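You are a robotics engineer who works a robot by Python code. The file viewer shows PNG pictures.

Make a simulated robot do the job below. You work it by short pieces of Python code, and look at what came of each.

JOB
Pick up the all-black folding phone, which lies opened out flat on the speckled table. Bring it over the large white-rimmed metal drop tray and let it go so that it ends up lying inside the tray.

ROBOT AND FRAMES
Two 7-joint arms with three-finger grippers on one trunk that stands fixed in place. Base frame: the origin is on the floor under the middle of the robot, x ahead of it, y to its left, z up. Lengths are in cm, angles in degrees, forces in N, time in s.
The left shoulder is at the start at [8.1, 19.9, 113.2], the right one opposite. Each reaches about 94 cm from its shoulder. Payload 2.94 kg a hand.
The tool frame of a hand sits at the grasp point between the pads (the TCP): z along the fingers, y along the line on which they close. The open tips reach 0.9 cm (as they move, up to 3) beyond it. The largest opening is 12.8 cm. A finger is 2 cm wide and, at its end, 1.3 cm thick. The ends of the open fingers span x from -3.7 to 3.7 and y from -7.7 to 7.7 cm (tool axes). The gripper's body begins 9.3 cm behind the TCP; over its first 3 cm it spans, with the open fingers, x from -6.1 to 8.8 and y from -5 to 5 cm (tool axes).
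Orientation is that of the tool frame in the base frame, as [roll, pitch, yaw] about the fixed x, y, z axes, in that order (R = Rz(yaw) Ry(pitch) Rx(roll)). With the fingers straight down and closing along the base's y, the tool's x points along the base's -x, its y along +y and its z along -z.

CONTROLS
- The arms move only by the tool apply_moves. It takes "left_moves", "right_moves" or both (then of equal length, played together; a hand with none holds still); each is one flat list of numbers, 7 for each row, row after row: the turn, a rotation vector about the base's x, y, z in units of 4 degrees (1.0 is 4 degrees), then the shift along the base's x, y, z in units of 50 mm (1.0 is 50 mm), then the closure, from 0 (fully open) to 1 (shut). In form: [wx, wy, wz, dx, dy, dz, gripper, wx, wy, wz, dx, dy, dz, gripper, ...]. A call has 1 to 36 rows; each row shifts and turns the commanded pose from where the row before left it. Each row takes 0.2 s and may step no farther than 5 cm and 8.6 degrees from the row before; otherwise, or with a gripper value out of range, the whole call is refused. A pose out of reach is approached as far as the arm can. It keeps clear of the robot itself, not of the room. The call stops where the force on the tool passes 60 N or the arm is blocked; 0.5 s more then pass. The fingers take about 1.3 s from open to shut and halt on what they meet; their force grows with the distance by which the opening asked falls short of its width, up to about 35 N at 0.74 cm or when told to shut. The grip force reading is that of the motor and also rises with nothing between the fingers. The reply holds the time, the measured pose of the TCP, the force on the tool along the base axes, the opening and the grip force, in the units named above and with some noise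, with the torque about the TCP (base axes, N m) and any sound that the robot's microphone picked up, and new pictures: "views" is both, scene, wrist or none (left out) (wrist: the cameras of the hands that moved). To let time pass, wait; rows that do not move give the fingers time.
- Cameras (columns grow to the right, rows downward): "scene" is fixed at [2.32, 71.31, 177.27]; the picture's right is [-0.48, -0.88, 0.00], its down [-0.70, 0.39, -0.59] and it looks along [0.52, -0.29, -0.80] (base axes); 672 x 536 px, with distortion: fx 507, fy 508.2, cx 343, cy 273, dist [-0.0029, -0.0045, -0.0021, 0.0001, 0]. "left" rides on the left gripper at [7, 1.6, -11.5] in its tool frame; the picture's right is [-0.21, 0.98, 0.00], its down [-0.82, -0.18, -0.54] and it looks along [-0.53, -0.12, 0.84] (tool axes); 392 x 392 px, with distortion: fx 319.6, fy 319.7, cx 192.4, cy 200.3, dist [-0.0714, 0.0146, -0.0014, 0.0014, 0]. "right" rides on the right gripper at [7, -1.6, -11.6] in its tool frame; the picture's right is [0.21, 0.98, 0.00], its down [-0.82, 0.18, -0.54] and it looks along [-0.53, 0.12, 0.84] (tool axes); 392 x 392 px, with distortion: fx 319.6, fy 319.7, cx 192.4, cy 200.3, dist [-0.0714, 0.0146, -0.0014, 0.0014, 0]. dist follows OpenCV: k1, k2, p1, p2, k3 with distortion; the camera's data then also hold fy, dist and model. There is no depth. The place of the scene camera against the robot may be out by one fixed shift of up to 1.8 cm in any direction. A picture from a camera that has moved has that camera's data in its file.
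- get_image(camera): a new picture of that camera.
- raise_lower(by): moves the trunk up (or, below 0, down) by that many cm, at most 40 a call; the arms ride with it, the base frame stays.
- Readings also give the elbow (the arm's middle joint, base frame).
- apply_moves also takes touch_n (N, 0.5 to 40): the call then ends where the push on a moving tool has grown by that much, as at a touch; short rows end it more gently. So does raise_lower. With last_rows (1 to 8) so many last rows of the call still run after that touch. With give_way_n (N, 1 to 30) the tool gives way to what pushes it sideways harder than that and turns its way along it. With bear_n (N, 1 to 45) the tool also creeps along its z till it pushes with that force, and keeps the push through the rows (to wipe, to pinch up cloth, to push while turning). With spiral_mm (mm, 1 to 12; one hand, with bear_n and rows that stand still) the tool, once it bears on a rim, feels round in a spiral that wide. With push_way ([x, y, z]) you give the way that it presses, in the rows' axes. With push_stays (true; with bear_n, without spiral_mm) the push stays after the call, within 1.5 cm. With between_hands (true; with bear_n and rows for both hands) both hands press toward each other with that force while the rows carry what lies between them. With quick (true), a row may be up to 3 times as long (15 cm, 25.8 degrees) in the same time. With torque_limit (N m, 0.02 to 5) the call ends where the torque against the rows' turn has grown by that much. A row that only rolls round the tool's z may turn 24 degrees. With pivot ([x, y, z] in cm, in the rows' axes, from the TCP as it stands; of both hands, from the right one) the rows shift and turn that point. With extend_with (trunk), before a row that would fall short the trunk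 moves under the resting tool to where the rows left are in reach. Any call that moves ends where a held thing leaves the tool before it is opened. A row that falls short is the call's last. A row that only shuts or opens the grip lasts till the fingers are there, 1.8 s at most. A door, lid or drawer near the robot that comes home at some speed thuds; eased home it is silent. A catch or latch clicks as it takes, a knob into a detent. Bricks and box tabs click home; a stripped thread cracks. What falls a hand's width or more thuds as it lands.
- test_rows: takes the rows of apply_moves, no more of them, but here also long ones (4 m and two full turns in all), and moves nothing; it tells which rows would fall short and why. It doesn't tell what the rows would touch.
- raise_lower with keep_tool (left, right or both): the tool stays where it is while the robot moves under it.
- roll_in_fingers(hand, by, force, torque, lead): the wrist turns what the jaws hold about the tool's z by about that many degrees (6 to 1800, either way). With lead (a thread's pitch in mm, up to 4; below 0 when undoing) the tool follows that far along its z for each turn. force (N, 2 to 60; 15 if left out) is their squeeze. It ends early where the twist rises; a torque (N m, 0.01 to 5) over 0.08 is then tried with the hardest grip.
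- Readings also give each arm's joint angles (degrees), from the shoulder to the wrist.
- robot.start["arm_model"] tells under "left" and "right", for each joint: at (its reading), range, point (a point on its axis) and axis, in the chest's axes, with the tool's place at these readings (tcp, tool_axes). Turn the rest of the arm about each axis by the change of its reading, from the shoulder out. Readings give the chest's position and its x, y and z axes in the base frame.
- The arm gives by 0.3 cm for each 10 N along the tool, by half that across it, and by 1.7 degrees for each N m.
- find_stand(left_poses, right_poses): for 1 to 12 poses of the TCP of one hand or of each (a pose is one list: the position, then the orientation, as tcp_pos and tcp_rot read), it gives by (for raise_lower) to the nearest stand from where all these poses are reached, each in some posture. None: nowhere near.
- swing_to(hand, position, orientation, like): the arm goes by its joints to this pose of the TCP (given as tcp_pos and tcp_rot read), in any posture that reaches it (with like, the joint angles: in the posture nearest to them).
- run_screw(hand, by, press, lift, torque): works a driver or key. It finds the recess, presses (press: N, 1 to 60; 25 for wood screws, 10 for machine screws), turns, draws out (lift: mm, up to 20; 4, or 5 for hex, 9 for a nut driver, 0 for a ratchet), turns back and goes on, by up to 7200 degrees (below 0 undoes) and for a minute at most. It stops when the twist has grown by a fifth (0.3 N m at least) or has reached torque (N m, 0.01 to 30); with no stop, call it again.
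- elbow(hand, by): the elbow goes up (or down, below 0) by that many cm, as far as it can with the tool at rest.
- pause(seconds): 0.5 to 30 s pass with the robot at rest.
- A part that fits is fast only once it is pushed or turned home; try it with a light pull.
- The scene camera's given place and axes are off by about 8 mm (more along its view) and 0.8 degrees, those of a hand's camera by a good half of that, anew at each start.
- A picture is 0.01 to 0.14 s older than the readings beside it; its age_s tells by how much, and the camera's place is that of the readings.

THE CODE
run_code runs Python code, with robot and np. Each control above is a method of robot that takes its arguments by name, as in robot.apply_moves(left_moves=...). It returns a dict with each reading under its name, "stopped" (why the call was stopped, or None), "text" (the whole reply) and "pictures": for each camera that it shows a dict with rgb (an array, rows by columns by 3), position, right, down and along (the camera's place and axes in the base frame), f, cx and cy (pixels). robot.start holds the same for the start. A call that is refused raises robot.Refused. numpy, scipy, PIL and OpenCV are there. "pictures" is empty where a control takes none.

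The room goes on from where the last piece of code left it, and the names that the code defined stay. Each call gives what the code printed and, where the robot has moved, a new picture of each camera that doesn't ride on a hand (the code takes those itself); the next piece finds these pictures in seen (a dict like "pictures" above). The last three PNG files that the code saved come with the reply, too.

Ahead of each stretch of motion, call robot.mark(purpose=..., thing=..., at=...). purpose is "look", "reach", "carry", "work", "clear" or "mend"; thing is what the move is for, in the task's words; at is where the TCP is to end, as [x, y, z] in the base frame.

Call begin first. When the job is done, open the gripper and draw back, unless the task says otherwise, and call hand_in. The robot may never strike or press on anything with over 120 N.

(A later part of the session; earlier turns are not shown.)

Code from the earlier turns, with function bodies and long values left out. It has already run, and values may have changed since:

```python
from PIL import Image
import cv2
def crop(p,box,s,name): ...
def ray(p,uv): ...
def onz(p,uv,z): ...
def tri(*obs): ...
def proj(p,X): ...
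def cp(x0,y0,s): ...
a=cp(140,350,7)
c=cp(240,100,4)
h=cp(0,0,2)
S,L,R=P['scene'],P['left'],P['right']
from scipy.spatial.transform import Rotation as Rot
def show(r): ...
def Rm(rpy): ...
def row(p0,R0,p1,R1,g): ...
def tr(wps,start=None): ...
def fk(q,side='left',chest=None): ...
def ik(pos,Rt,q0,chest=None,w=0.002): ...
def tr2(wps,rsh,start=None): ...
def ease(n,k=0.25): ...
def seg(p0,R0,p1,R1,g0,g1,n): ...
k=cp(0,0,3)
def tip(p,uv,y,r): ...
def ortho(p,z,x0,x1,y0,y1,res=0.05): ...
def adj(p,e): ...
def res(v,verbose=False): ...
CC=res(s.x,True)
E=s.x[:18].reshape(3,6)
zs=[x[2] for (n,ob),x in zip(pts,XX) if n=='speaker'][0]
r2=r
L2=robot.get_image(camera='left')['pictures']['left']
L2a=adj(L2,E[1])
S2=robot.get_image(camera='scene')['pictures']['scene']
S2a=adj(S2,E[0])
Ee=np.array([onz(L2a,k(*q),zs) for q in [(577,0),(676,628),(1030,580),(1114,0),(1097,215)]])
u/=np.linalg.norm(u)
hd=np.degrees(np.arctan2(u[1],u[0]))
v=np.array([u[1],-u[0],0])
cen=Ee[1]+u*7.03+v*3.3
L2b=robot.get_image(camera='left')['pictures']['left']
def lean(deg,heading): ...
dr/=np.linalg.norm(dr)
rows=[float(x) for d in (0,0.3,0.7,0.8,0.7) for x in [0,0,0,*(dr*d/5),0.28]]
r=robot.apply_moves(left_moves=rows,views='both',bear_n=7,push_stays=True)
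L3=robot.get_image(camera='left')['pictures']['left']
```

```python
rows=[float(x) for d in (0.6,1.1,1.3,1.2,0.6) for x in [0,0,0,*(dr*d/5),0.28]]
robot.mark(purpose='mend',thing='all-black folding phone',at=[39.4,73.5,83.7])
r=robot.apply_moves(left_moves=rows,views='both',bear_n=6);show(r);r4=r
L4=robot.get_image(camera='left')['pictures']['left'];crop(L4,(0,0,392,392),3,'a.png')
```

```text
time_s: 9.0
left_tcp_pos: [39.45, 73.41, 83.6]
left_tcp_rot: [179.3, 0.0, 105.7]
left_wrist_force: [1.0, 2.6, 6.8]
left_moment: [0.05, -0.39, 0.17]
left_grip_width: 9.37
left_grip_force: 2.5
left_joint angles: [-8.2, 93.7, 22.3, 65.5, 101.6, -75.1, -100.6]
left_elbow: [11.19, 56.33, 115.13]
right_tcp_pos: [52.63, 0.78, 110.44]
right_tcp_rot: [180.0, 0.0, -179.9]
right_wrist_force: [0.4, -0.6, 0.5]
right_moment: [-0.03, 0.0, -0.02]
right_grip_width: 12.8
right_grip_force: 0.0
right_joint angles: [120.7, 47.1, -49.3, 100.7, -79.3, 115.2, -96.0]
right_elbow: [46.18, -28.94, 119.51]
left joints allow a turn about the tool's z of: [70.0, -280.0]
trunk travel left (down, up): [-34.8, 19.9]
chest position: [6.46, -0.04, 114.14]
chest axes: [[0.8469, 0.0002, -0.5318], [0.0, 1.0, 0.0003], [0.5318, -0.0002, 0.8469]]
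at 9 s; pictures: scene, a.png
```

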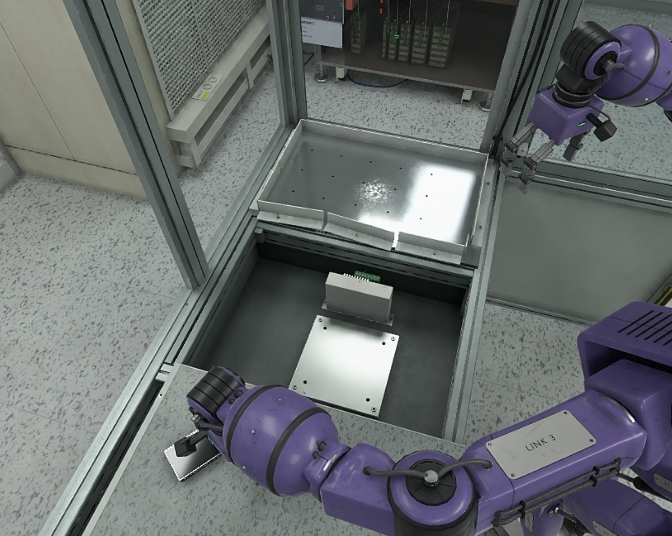

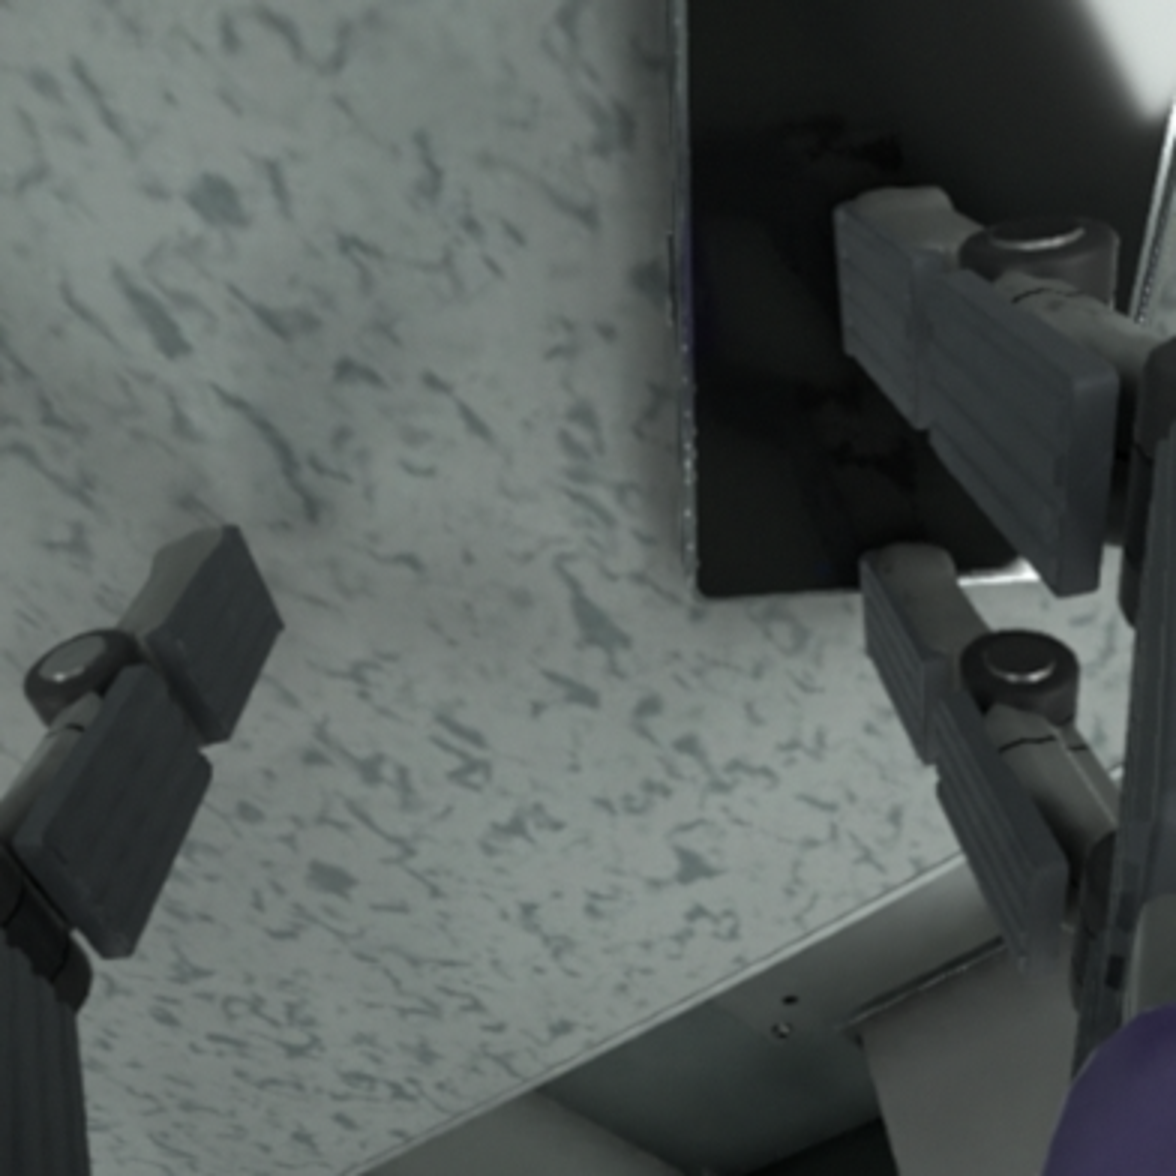

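```python
L4a=adj(L4,E[1])
Ee=np.array([onz(L4a,k(*q),zs) for q in [(676,0),(692,599),(1030,578),(1176,200),(1146,325)]]);print(Ee.round(2))
u=Ee[0]-Ee[1];u/=np.linalg.norm(u);hd=np.degrees(np.arctan2(u[1],u[0]));v=np.array([u[1],-u[0],0])
print(hd,(Ee-Ee[1])@v,(Ee-Ee[1])@u)
cen=Ee[1]+u*7.0+v*3.3;print(cen)
g=cen-u*0.4
p0=np.array(r4['left_tcp_pos'])+[-.02,-.04,-0.15]
dxy=(g-p0)[:2];dyaw=hd-105.4
fr=[0,0.15,0.5,0.85,1,1,1];zz=[84.6,85.4,85.6,85.3,84.4,83.3,82.85]
rows=[];pf,pz=0,p0[2]
for f_,z_ in zip(fr,zz):
    rows+=[0,0,dyaw*(f_-pf)/4,*(dxy*(f_-pf)/5),(z_-pz)/5,0.28];pf,pz=f_,z_
rows=[float(x) for x in rows];print(g,dyaw,robot.test_rows(left_moves=rows)['text'])
```

```text
[[40.66 80.37 81.37]
 [41.82 71.93 81.37]
 [47.42 72.56 81.37]
 [47.64 78.54 81.37]
 [47.84 76.84 81.37]]
97.82597340474805 [-1.10556098e-16  0.00000000e+00  5.63048561e+00  6.66616006e+00
  6.62859504e+00] [ 8.52059539  0.         -0.13991495  5.75228354  4.04079964]
[44.13559412 79.31726757 81.3650199 ]
[44.19005999 78.92099309 81.3650199 ] -7.574026595251951 every row is in reach
at 9 s; pictures: scene
```

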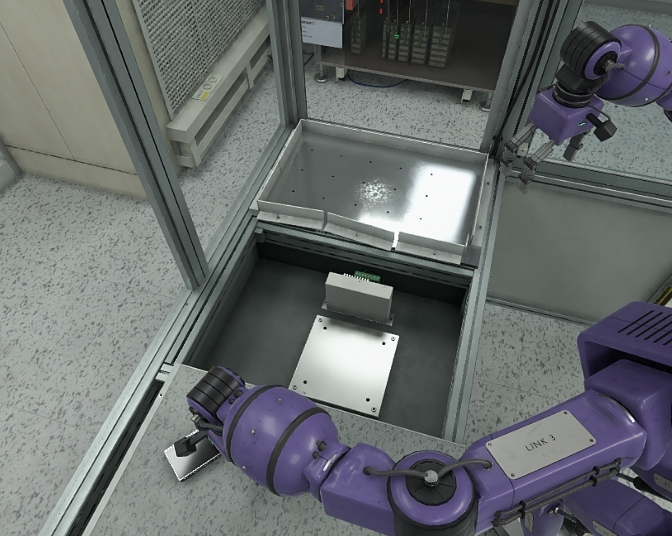

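```python
fr=[0,0.15,0.5,0.85,1];zz=[84.6,85.3,85.5,85.2,84.5]
rows=[];pf,pz=0,p0[2]
for f_,z_ in zip(fr,zz):
    rows+=[0,0,dyaw*(f_-pf)/4,*(dxy*(f_-pf)/5),(z_-pz)/5,0.28];pf,pz=f_,z_
robot.mark(purpose='reach',thing='all-black folding phone',at=[44.2,78.9,83.05])
r=robot.apply_moves(left_moves=[float(x) for x in rows],views='both');show(r);r5=r
L5=robot.get_image(camera='left')['pictures']['left'];crop(L5,(0,0,392,392),3,'a.png')
```

```text
time_s: 10.6
left_tcp_pos: [44.05, 78.82, 84.42]
left_tcp_rot: [-179.8, 0.2, 98.2]
left_wrist_force: [0.3, -0.9, 0.8]
left_moment: [0.0, 0.01, 0.01]
left_grip_width: 9.28
left_grip_force: 0.1
left_joint angles: [44.6, 88.3, -10.5, 35.4, 87.2, -87.1, -123.4]
left_elbow: [21.01, 54.05, 110.21]
right_tcp_pos: [52.63, 0.79, 110.47]
right_tcp_rot: [180.0, 0.1, -179.9]
right_wrist_force: [-0.3, 0.4, -0.3]
right_moment: [0.0, 0.03, 0.0]
right_grip_width: 12.8
right_grip_force: 0.0
right_joint angles: [120.8, 47.1, -49.2, 100.7, -79.3, 115.3, -96.0]
right_elbow: [46.18, -28.94, 119.51]
left joints allow a turn about the tool's z of: [40.0, -290.0]
trunk travel left (down, up): [-34.8, 19.9]
chest position: [6.63, 0.07, 114.24]
chest axes: [[0.8466, -0.0001, -0.5322], [0.0001, 1.0, 0.0], [0.5322, -0.0001, 0.8466]]
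at 11 s; pictures: scene, a.png
```

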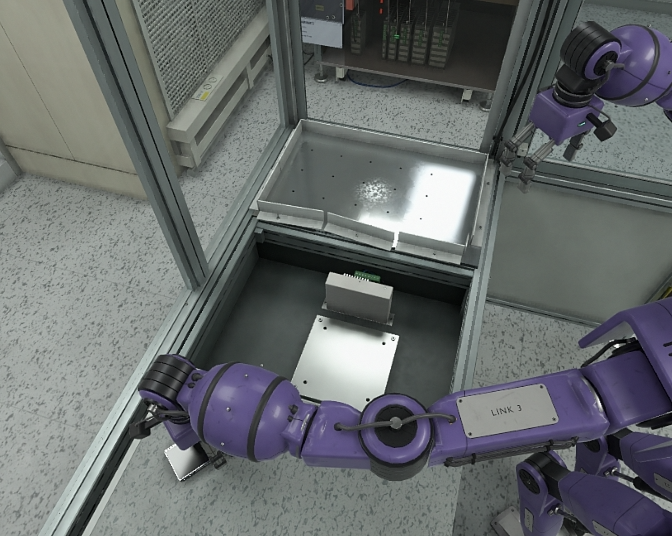

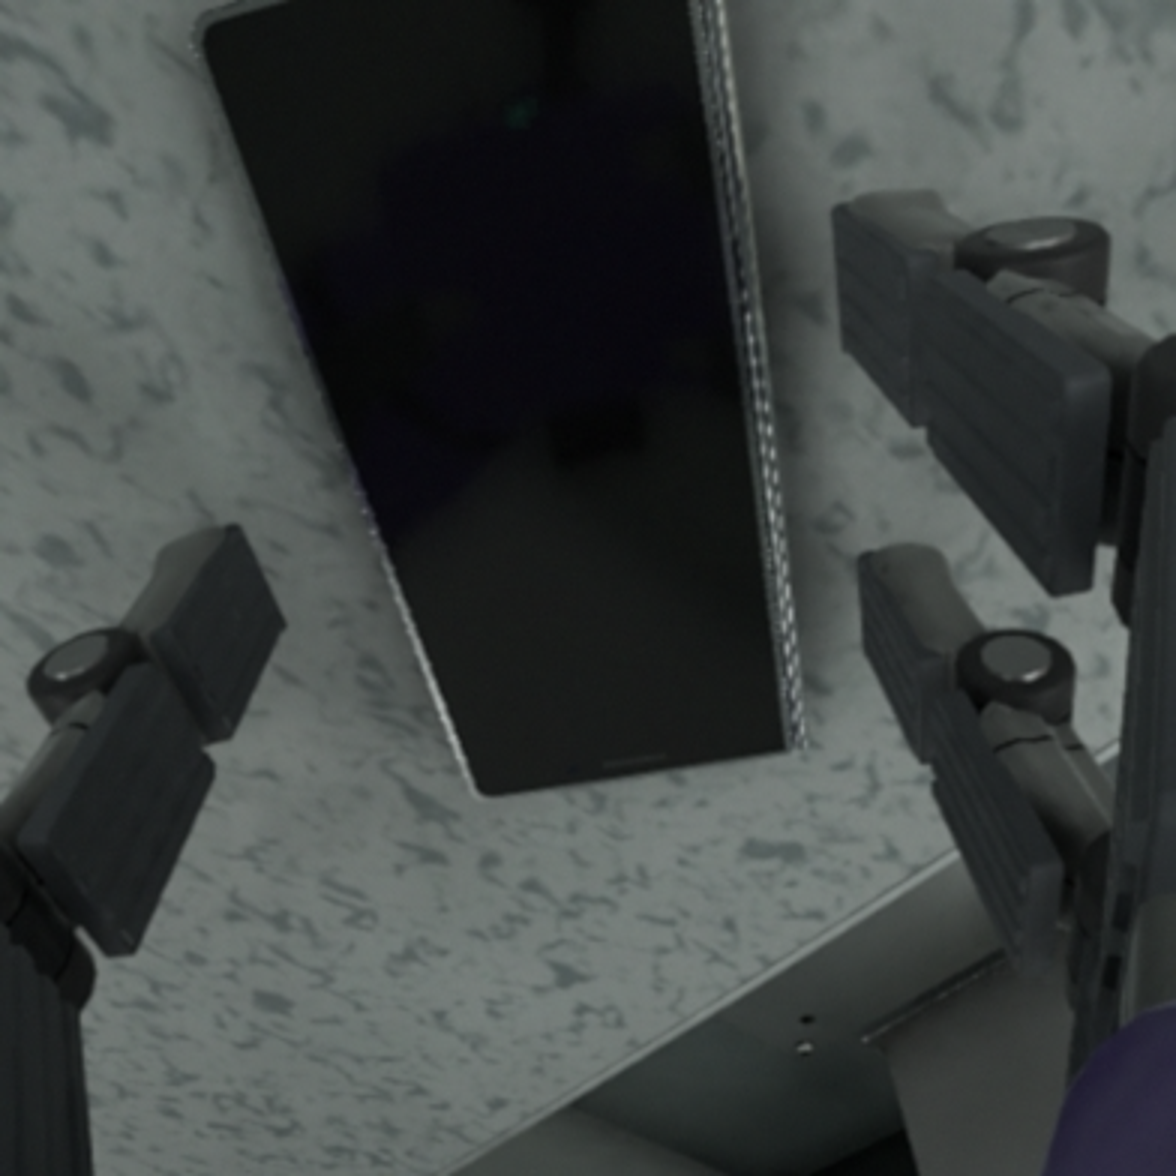

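```python
rows=[0,0,0,0.05/5,0,-0.8/5,0.28, 0,0,0,0,0,-0.55/5,0.28, 0,0,0,0,0,0,0.58]
robot.mark(purpose='reach',thing='all-black folding phone',at=[44.1,78.85,83.05])
r=robot.apply_moves(left_moves=rows,views='both');show(r);r6=r
L6=robot.get_image(camera='left')['pictures']['left'];crop(L6,(0,0,392,392),3,'a.png')
```

```text
time_s: 12.2
left_tcp_pos: [44.23, 79.02, 83.05]
left_tcp_rot: [-179.9, 0.0, 97.6]
left_wrist_force: [0.2, -0.3, 0.5]
left_moment: [0.05, -0.07, -0.01]
left_grip_width: 6.8
left_grip_force: 34.6
left_joint angles: [45.2, 87.0, -10.8, 34.6, 86.4, -86.0, -124.2]
left_elbow: [21.05, 54.27, 109.45]
right_tcp_pos: [52.64, 0.8, 110.44]
right_tcp_rot: [180.0, 0.1, -179.9]
right_wrist_force: [0.3, 0.0, 0.7]
right_moment: [0.01, 0.0, 0.01]
right_grip_width: 12.8
right_grip_force: 0.1
right_joint angles: [120.8, 47.1, -49.2, 100.7, -79.3, 115.2, -96.0]
right_elbow: [46.18, -28.94, 119.51]
left joints allow a turn about the tool's z of: [40.0, -290.0]
trunk travel left (down, up): [-34.8, 19.9]
chest position: [6.65, 0.07, 114.24]
chest axes: [[0.8465, 0.0, -0.5323], [0.0, 1.0, 0.0001], [0.5323, -0.0001, 0.8465]]
heard: click
at 12 s; pictures: scene, a.png
```

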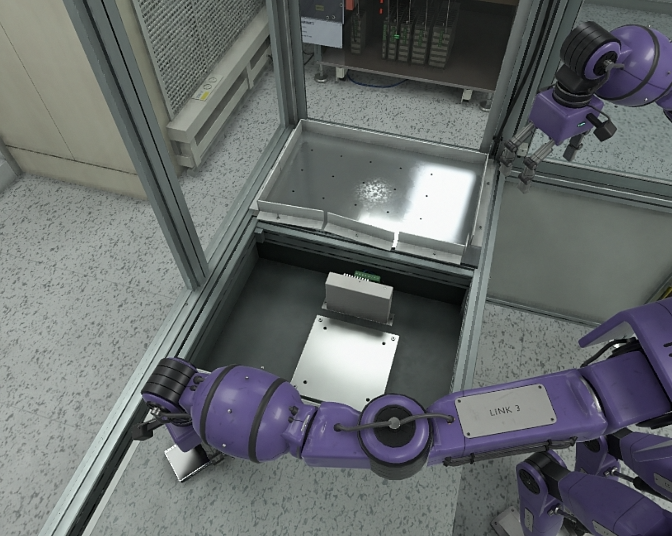

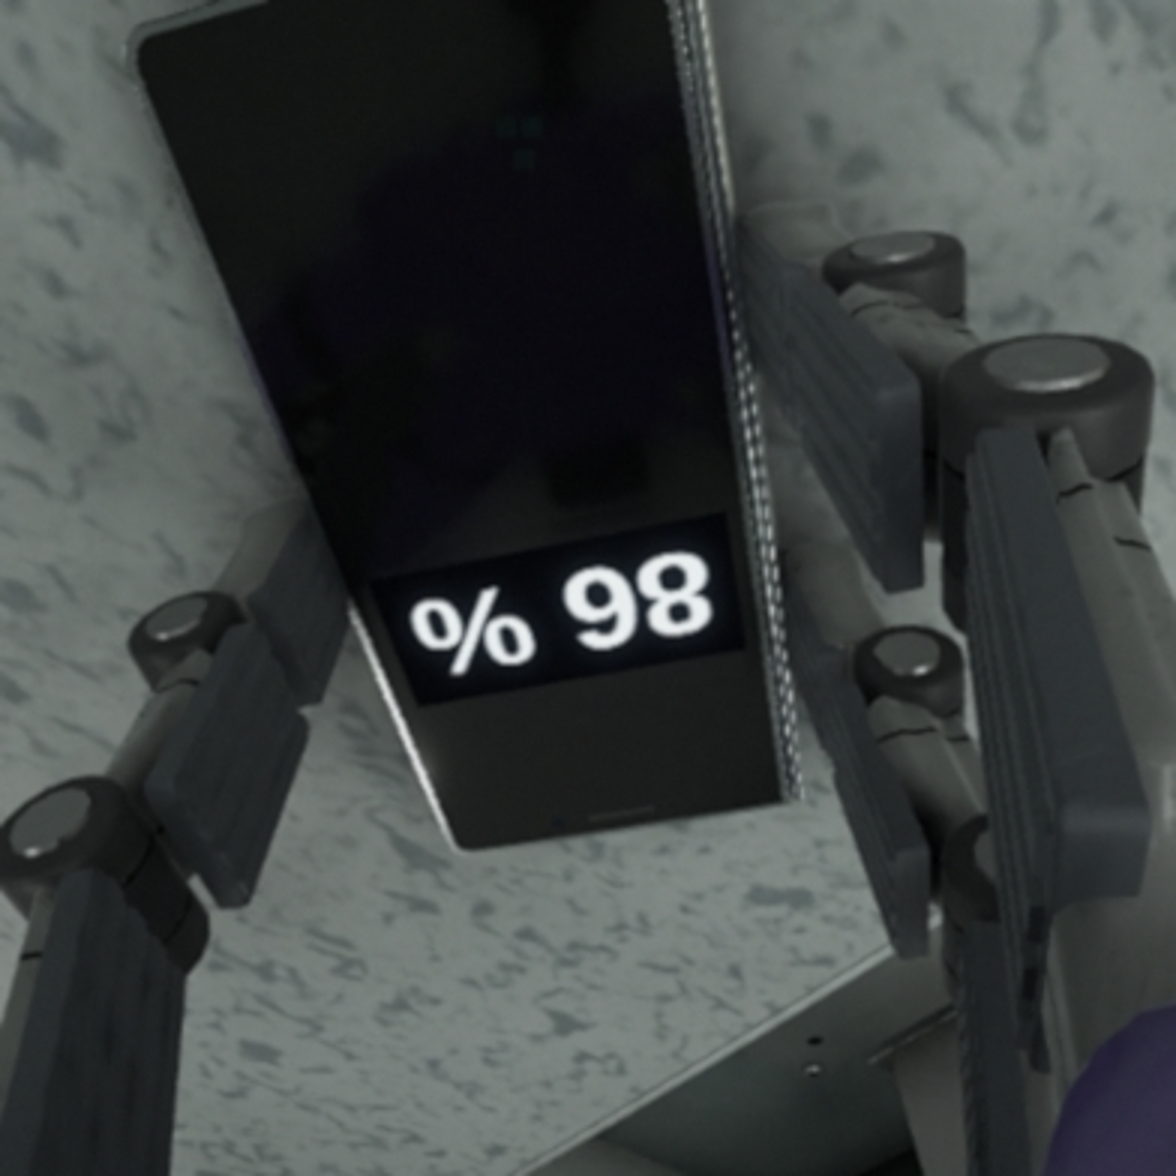

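```python
def phoneview(p,corner,u,z,s0=-1,s1=15,t0=-2,t1=8.5,res=0.015):
    v=np.array([u[1],-u[0],0]);ss=np.arange(s0,s1,res);ts=np.arange(t0,t1,res);Sg,Tg=np.meshgrid(ss,ts)
    X=corner+Sg.reshape(-1,1)*u+Tg.reshape(-1,1)*v;X[:,2]=z
    uv=proj(p,X).reshape(Sg.shape+(2,)).astype(np.float32)
    im=cv2.remap(p['rgb'],uv[...,0],uv[...,1],cv2.INTER_CUBIC)
    im=(255*(im/255.)**0.6).astype(np.uint8)
    for s_ in range(0,15):
        x=int((s_-s0)/res);cv2.line(im,(x,0),(x,14),(255,0,0),1);cv2.putText(im,str(s_),(x+2,26),0,0.45,(255,0,0))
    return im
def frame(p,q0,q1):
    A,B=onz(p,q0,zs),onz(p,q1,zs);uu=(B-A)/np.linalg.norm(B-A);return A,uu
V=[]
for p,q0,q1 in [(L2a,k(676,628),k(577,0)),(adj(L3,E[1]),k(683,617),k(614,0)),(L4a,k(692,599),k(676,0)),(adj(L5,E[1]),k(474,801),k(190,22)),(adj(L6,E[1]),k(452,856),k(122,42)),(CC['S'],a(738,597),a(307,975))]:
    A,uu=frame(p,q0,q1);V.append(phoneview(p,A,uu,zs,t0=-1.8,t1=1.0))
Image.fromarray(np.vstack(V)).save('a.png')
A,uu=frame(adj(L6,E[1]),k(452,856),k(122,42));print((np.array(r6['left_tcp_pos'])-A)@uu)
A5,uu5=frame(adj(L5,E[1]),k(474,801),k(190,22));Image.fromarray(phoneview(adj(L5,E[1]),A5,uu5,zs)).save('b.png')
im=(255*(L['rgb'][0:40,325:392]/255.)**0.6).astype(np.uint8);Image.fromarray(im).resize((67*14,40*14),Image.BICUBIC).save('c.png')
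```

```text
6.723853919635102
at 12 s; pictures: a.png, b.png, c.png
```

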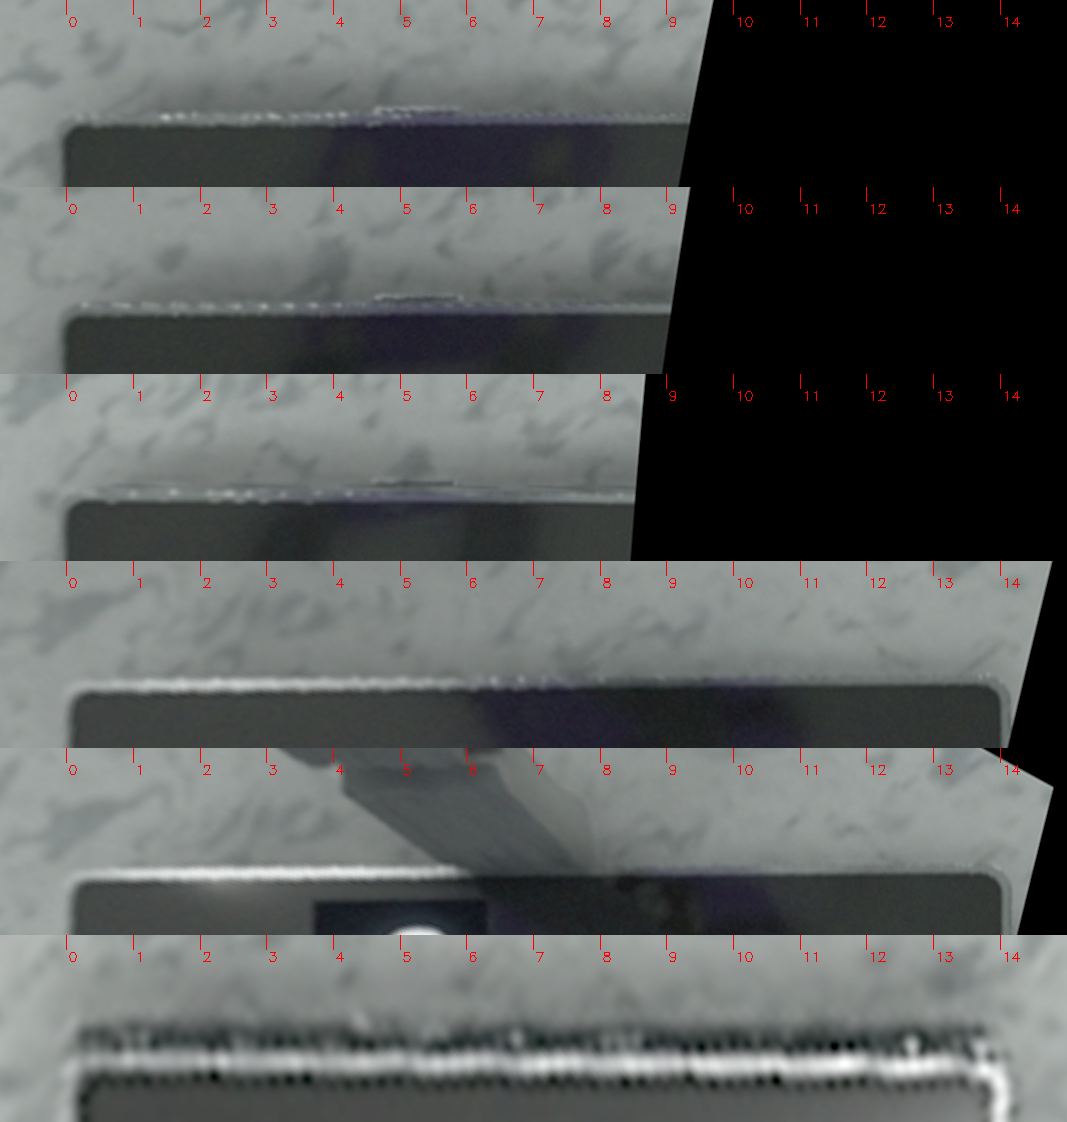

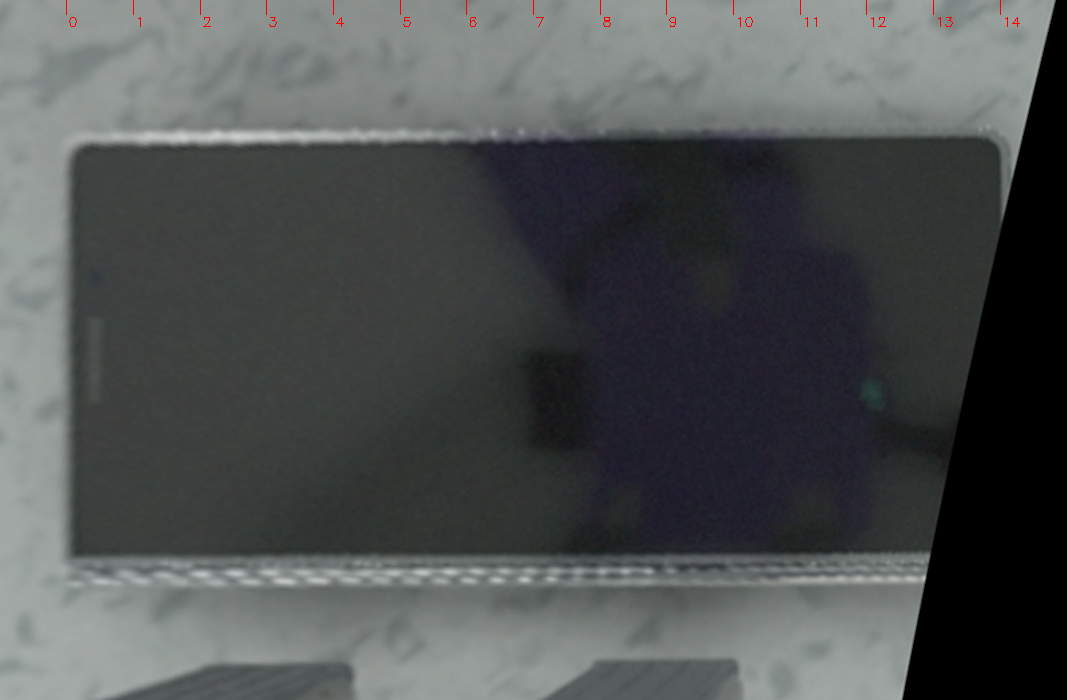

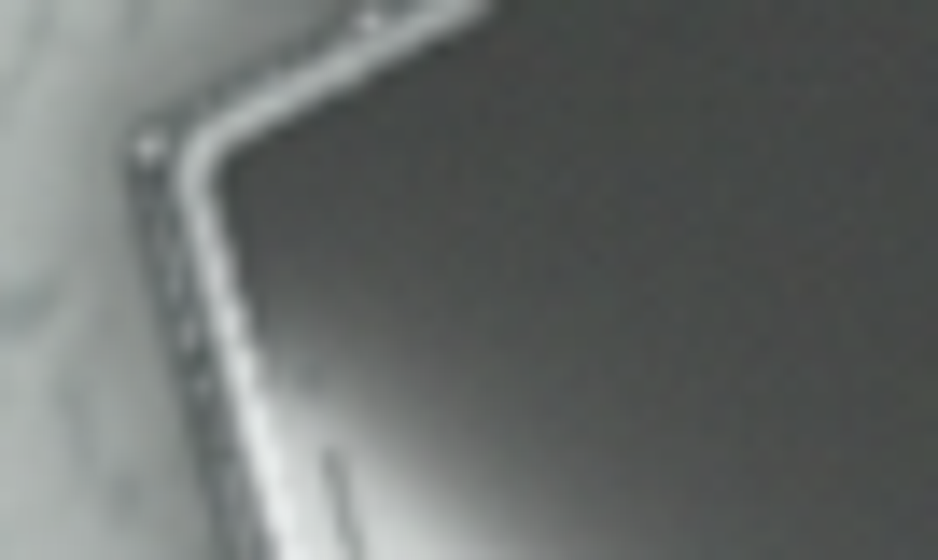

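```python
sh=uu*1.0
rows=[float(x) for x in [0,0,0,0,0,0,0.385, 0,0,0,*(sh/10),0.385, 0,0,0,*(sh/10),0.385]]
t=robot.test_rows(left_moves=rows)['text'];print(t)
if t.startswith('every'):
    robot.mark(purpose='mend',thing='all-black folding phone',at=[44.1,80.0,83.05])
    r=robot.apply_moves(left_moves=rows,views='wrist');show(r);r7=r
    L7=robot.get_image(camera='left')['pictures']['left'];crop(L7,(0,0,392,392),3,'a.png')
```

```text
every row is in reach
time_s: 13.6
left_tcp_pos: [43.84, 79.91, 83.02]
left_tcp_rot: [-180.0, 0.1, 97.6]
left_wrist_force: [-0.4, 0.2, -0.9]
left_moment: [0.03, 0.01, -0.04]
left_grip_width: 7.82
left_grip_force: 0.1
left_joint angles: [51.2, 85.6, -13.1, 28.0, 83.5, -86.7, -128.5]
left_elbow: [23.07, 53.9, 109.12]
right_tcp_pos: [52.66, 0.81, 110.43]
right_tcp_rot: [180.0, 0.1, -179.9]
right_wrist_force: [0.5, 0.0, -0.5]
right_moment: [0.0, 0.0, 0.03]
right_grip_width: 12.8
right_grip_force: 0.0
right_joint angles: [120.8, 47.1, -49.2, 100.8, -79.3, 115.3, -96.0]
right_elbow: [46.18, -28.94, 119.51]
left joints allow a turn about the tool's z of: [40.0, -300.0]
trunk travel left (down, up): [-34.8, 19.9]
chest position: [6.67, 0.08, 114.24]
chest axes: [[0.8464, 0.0001, -0.5325], [-0.0001, 1.0, 0.0], [0.5325, 0.0, 0.8464]]
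at 14 s; pictures: scene, a.png
```

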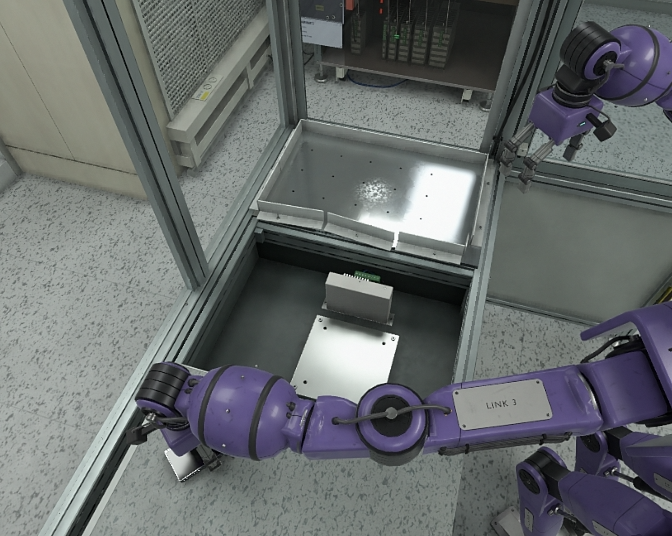

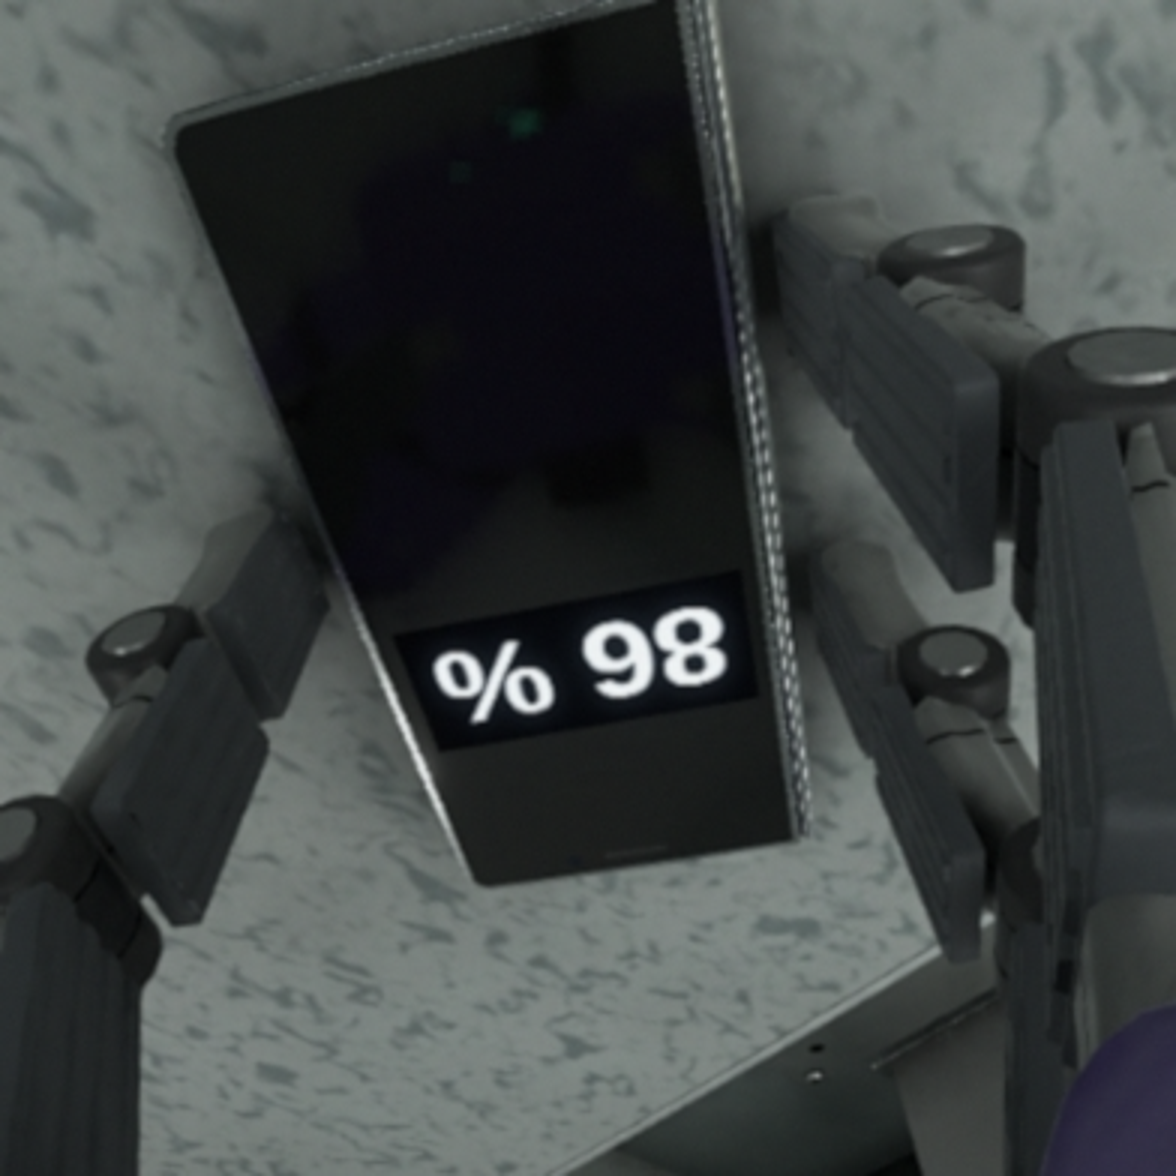

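```python
robot.mark(purpose='mend',thing='all-black folding phone',at=[43.9,79.9,83.05])
r=robot.apply_moves(left_moves=[0,0,0,0,0,0,0.58],views='wrist');show(r);r8=r
L8=robot.get_image(camera='left')['pictures']['left'];crop(L8,(0,0,392,392),3,'a.png')
print('panel foot',[onz(CC['R'],h(*q),0).round(0) for q in [(52,0),(208,188)]],[onz(CC['S'],q,0).round(0) for q in [(487,300),(590,323)]])
print('near wall',[onz(CC['S'],c(*q),82.6).round(1) for q in [(70,403),(333,440),(351,449),(617,530),(636,527),(903,583),(915,535),(992,217)]])
print(robot.test_rows(right_moves=[0,0,0,-2/5,-15/5,0,0])['text'])
```

```text
time_s: 14.4
left_tcp_pos: [43.98, 79.83, 83.01]
left_tcp_rot: [-179.9, 0.1, 97.9]
left_wrist_force: [0.8, 0.9, 1.2]
left_mean force: [-0.05, 0.04, 0.39]
left_moment: [-0.11, 0.01, -0.01]
left_grip_width: 6.78
left_grip_force: 35.0
left_joint angles: [51.0, 85.7, -13.1, 28.3, 83.5, -86.7, -128.1]
left_elbow: [22.77, 53.55, 109.47]
right_tcp_pos: [52.64, 0.8, 110.44]
right_tcp_rot: [180.0, 0.1, -179.9]
right_wrist_force: [-0.4, 0.4, 0.3]
right_mean force: [0.01, -0.05, 0.11]
right_moment: [-0.01, -0.01, 0.0]
right_grip_width: 12.8
right_grip_force: 0.1
right_joint angles: [120.8, 47.1, -49.2, 100.7, -79.3, 115.2, -96.0]
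right_elbow: [46.18, -28.94, 119.51]
left joints allow a turn about the tool's z of: [40.0, -300.0]
trunk travel left (down, up): [-34.8, 19.9]
chest position: [6.64, 0.07, 114.24]
chest axes: [[0.8466, 0.0, -0.5323], [0.0, 1.0, 0.0001], [0.5323, -0.0001, 0.8466]]
panel foot [array([ 57., -56.,   0.]), array([ 83., -27.,   0.])] [array([ 78., -37.,   0.]), array([ 49., -67.,   0.])]
near wall [array([97.2, 46.1, 82.6]), array([86.1, 32.6, 82.6]), array([84.8, 32. , 82.6]), array([70.8, 20.7, 82.6]), array([70.5, 19.6, 82.6]), array([58.9,  7.8, 82.6]), array([61.6,  4.9, 82.6]), array([ 82.6, -17.7,  82.6])]
every row is in reach
at 14 s; pictures: scene, a.png
```

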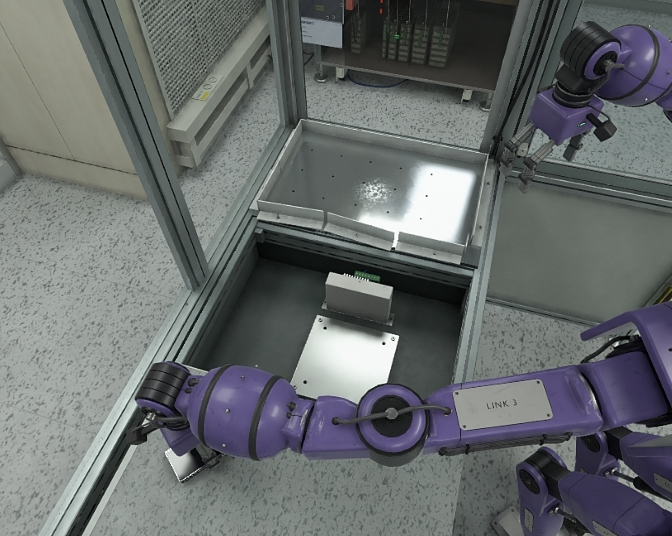

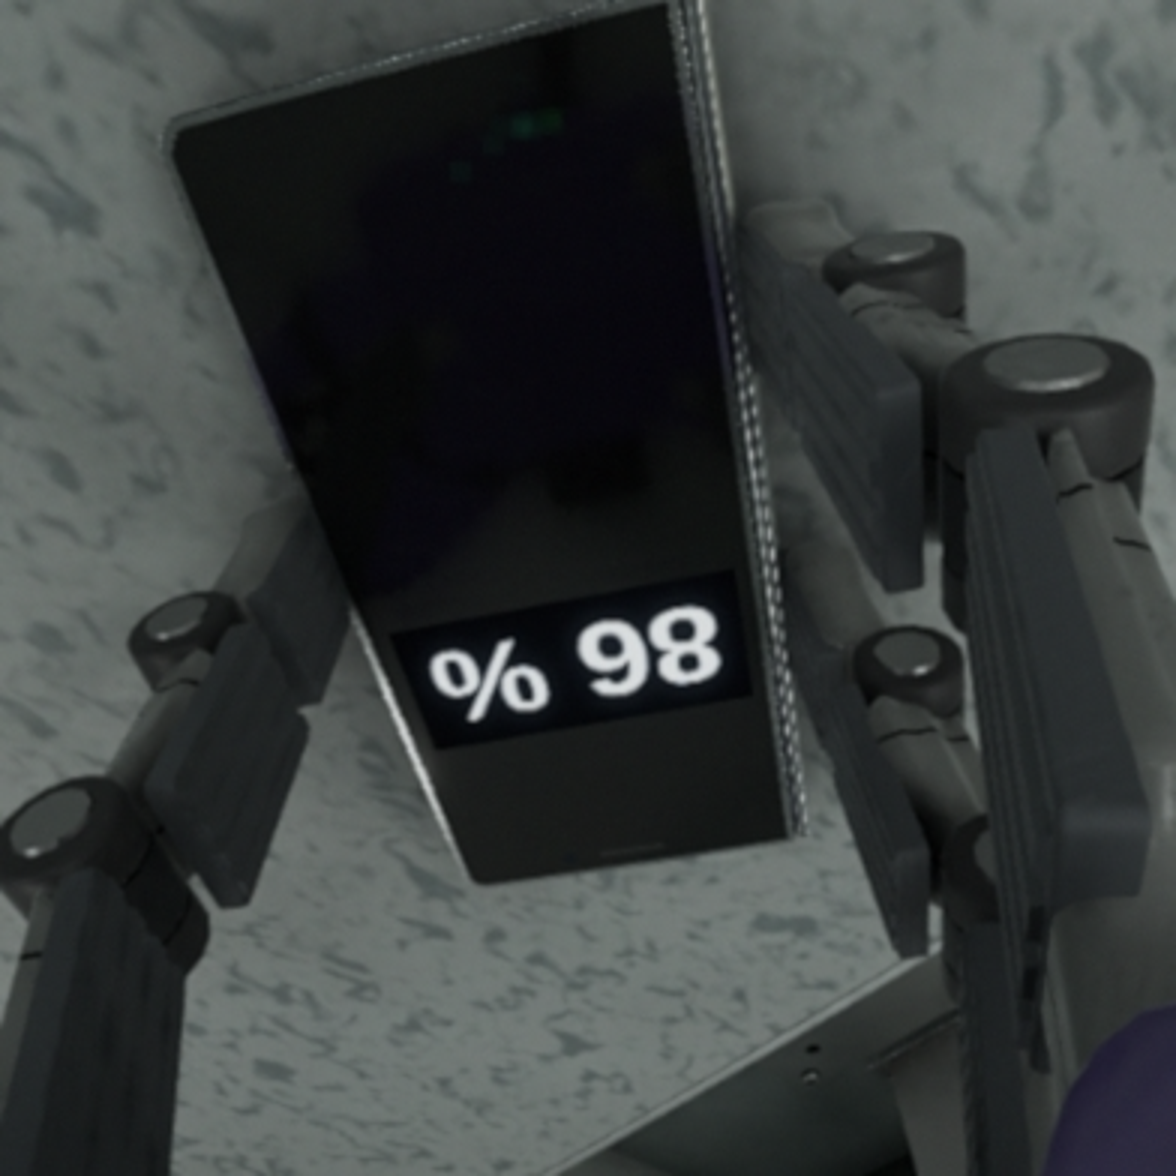

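```python
Rg=Rm([180,0,97.8]);p0=np.array([43.95,79.85,83.02]);p1=np.array([44.6,77.3,91.0])
fz=[0.8,2.4,4.4,6.2,7.4,8.0];fx=[0,0.03,0.18,0.48,0.8,1];lr=[];pz=pf=0
for z_,f_ in zip(fz,fx):
    lr+=[0,0,0,*((p1-p0)[:2]*(f_-pf)/5),(z_-pz)/5,0.58];pz,pf=z_,f_
lr=[float(x) for x in lr];I=Rot.identity()
rr=seg([0,0,0],I,[-2,-15,0],I,0,0,6)
t=robot.test_rows(left_moves=lr,right_moves=rr)['text'];print(t)
if t.startswith('every'):
    robot.mark(purpose='carry',thing='all-black folding phone',at=[74.9,10.4,82])
    r=robot.apply_moves(left_moves=lr,right_moves=rr,views='both');show(r);r9=r
    cur=dict(pos=p1,R=Rg)
    L9=robot.get_image(camera='left')['pictures']['left'];crop(L9,(0,0,392,392),2,'a.png')
    R9=robot.get_image(camera='right')['pictures']['right'];crop(R9,(0,0,392,392),2,'b.png')
    Rp=Rm([180,0,45])
    for q in ([74.9,10.4],[75.8,10.4],[75.5,12]): print(q,tr([(q+[91],Rp),(q+[81],Rp)]))
```

```text
every row is in reach
time_s: 16.1
left_tcp_pos: [44.54, 77.4, 90.86]
left_tcp_rot: [-179.9, 0.1, 97.9]
left_wrist_force: [-0.2, -0.3, -2.3]
left_moment: [-0.01, -0.02, 0.0]
left_grip_width: 6.78
left_grip_force: 34.4
left_joint angles: [39.4, 94.5, -6.3, 42.9, 91.5, -91.3, -118.5]
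left_elbow: [19.32, 54.9, 114.13]
right_tcp_pos: [50.55, -14.18, 110.38]
right_tcp_rot: [179.9, 0.1, -179.9]
right_wrist_force: [-0.6, 0.2, -0.8]
right_moment: [-0.02, 0.01, -0.02]
right_grip_width: 12.8
right_grip_force: 0.0
right_joint angles: [121.1, 75.1, -55.9, 113.2, -69.3, 107.2, -109.1]
right_elbow: [37.22, -43.06, 123.37]
left joints allow a turn about the tool's z of: [50.0, -290.0]
right joints allow a turn about the tool's z of: [20.0, -60.0]
trunk travel left (down, up): [-34.8, 19.9]
chest position: [6.7, 0.11, 114.37]
chest axes: [[0.8469, -0.0003, -0.5317], [0.0001, 1.0, -0.0003], [0.5317, 0.0002, 0.8469]]
[74.9, 10.4] left hand would fall short: row 1, 2 (row 1: the arm would meet the robot's body; short by 8.6 cm and 7.0 degrees; the last pose is in reach with the trunk moved by 5.0 cm; with extend_with the robot looks for a place from which the rows are in reach)
[75.8, 10.4] left hand would fall short: row 1, 2 (row 1: the arm would meet the robot's body; short by 9.8 cm and 7.0 degrees; no clear posture reaches the last pose from here; it does with the tool turned by [11.0, -11.0, 0.0] degrees about the base axes; with extend_with the robot looks for a place from which the rows are in reach)
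[75.5, 12] left hand would fall short: row 1, 2 (row 1: the arm would meet the robot's body; short by 8.5 cm and 7.0 degrees; the last pose is in reach with the trunk moved by 5.0 cm; with extend_with the robot looks for a place from which the rows are in reach)
at 16 s; pictures: scene, a.png, b.png
```

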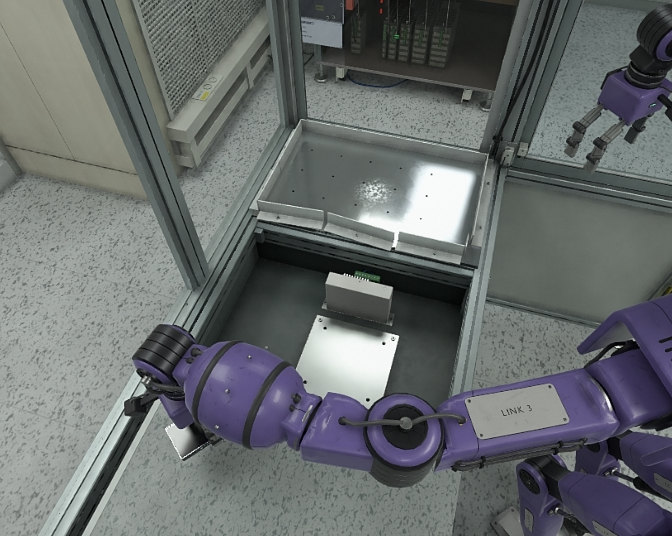

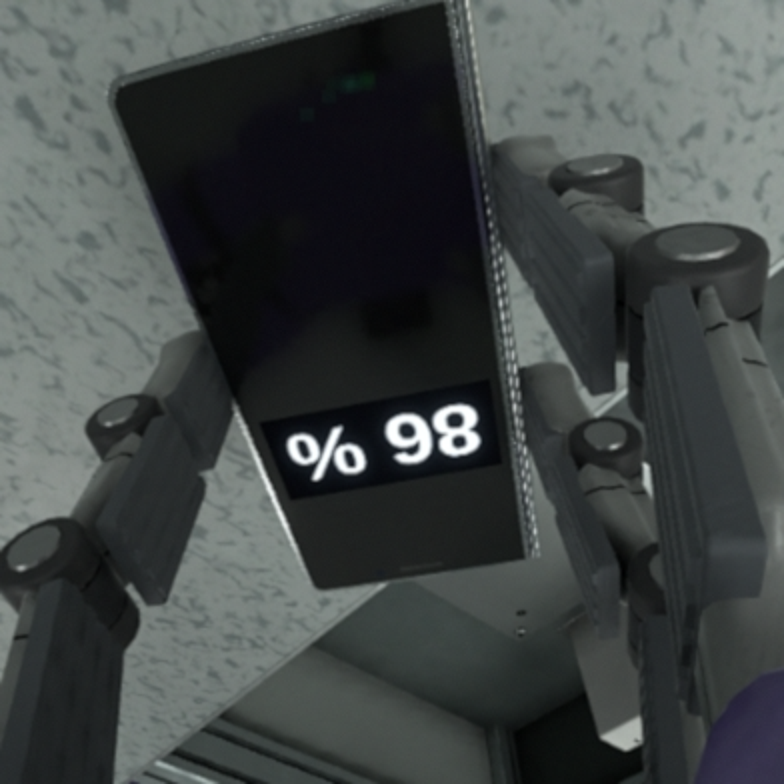

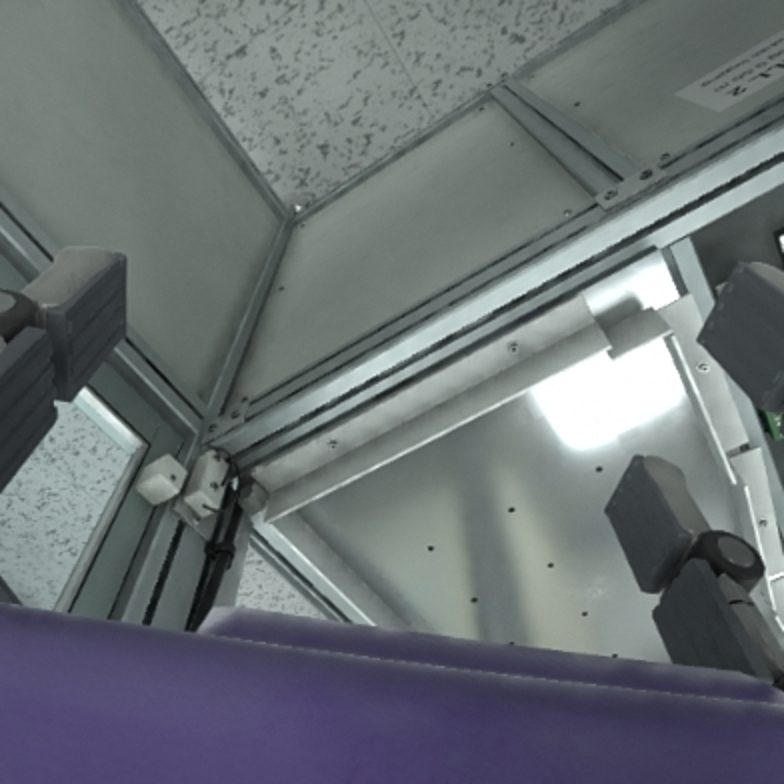

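```python
import re
def brief(t):
    if t.startswith('every'): return 'OK'
    return re.sub(r'; with extend.*','',t.replace('left hand would fall short: ',''))[:200]
for q in ([70,6],[72,8],[72,11],[74,11],[74,14],[76,14],[76,17],[77,16],[78,18],[78,20]):
    print(q,'z89',brief(tr([(q+[89],Rp)])))
    print(q,'z82',brief(tr([([q[0]-2,q[1]+8,89],Rp),(q+[82],Rp)])))
```

```text
[70, 6] z89 row 1 (row 1: the arm would meet the robot's body; short by 3.5 cm and 2.0 degrees; the last pose is in reach with the trunk moved by 5.0 cm
[70, 6] z82 OK
[72, 8] z89 row 1 (row 1: the arm would meet the robot's body; short by 4.8 cm and 3.0 degrees; the last pose is in reach with the trunk moved by 5.0 cm
[72, 8] z82 OK
[72, 11] z89 row 1 (row 1: the arm would meet the robot's body; short by 2.1 cm and 2.0 degrees; the last pose is in reach with the trunk moved by 5.0 cm
[72, 11] z82 OK
[74, 11] z89 row 1 (row 1: the arm would meet the robot's body; short by 4.6 cm and 3.0 degrees; the last pose is in reach with the trunk moved by 10.0 cm
[74, 11] z82 OK
[74, 14] z89 row 1 (row 1: the arm would meet the robot's body; short by 3.7 cm and 3.0 degrees; the last pose is in reach with the trunk moved by 5.0 cm
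[74, 14] z82 OK
[76, 14] z89 row 1 (row 1: the arm would meet the robot's body; short by 5.6 cm and 5.0 degrees; the last pose is in reach with the trunk moved by 10.0 cm
[76, 14] z82 OK
[76, 17] z89 row 1 (row 1: the arm would meet the robot's body; short by 5.0 cm and 4.0 degrees; the last pose is in reach with the trunk moved by 10.0 cm
[76, 17] z82 OK
[77, 16] z89 row 1 (row 1: the arm would meet the robot's body; short by 6.2 cm and 5.0 degrees; no clear posture reaches the last pose from here; it does with the tool turned by [11.0, -11.0, 0.0] degrees about t
[77, 16] z82 row 2 (row 2: the arm would meet the robot's body; short by 3.5 cm and 0.0 degrees; no clear posture reaches the last pose from here; it does with the tool turned by [11.0, -11.0, 0.0] degrees about t
[78, 18] z89 row 1 (row 1: the arm would meet the robot's body; short by 7.3 cm and 6.0 degrees; no clear posture reaches the last pose from here; it does with the tool turned by [0.0, -15.0, 0.0] degrees about th
[78, 18] z82 row 1, 2 (row 1: the arm would meet the robot's body; short by 1.0 cm and 1.0 degrees; no clear posture reaches the last pose from here; it does with the tool turned by [11.0, -11.0, 0.0] degrees abou
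[78, 20] z89 row 1 (row 1: the arm would meet the robot's body; short by 5.9 cm and 5.0 degrees; no clear posture reaches the last pose from here; it does with the tool turned by [0.0, -15.0, 0.0] degrees about th
[78, 20] z82 row 1, 2 (row 1: the arm would meet the robot's body; short by 1.1 cm and 1.0 degrees; no clear posture reaches the last pose from here; it does with the tool turned by [11.0, -11.0, 0.0] degrees abou
at 16 s; pictures: scene
```

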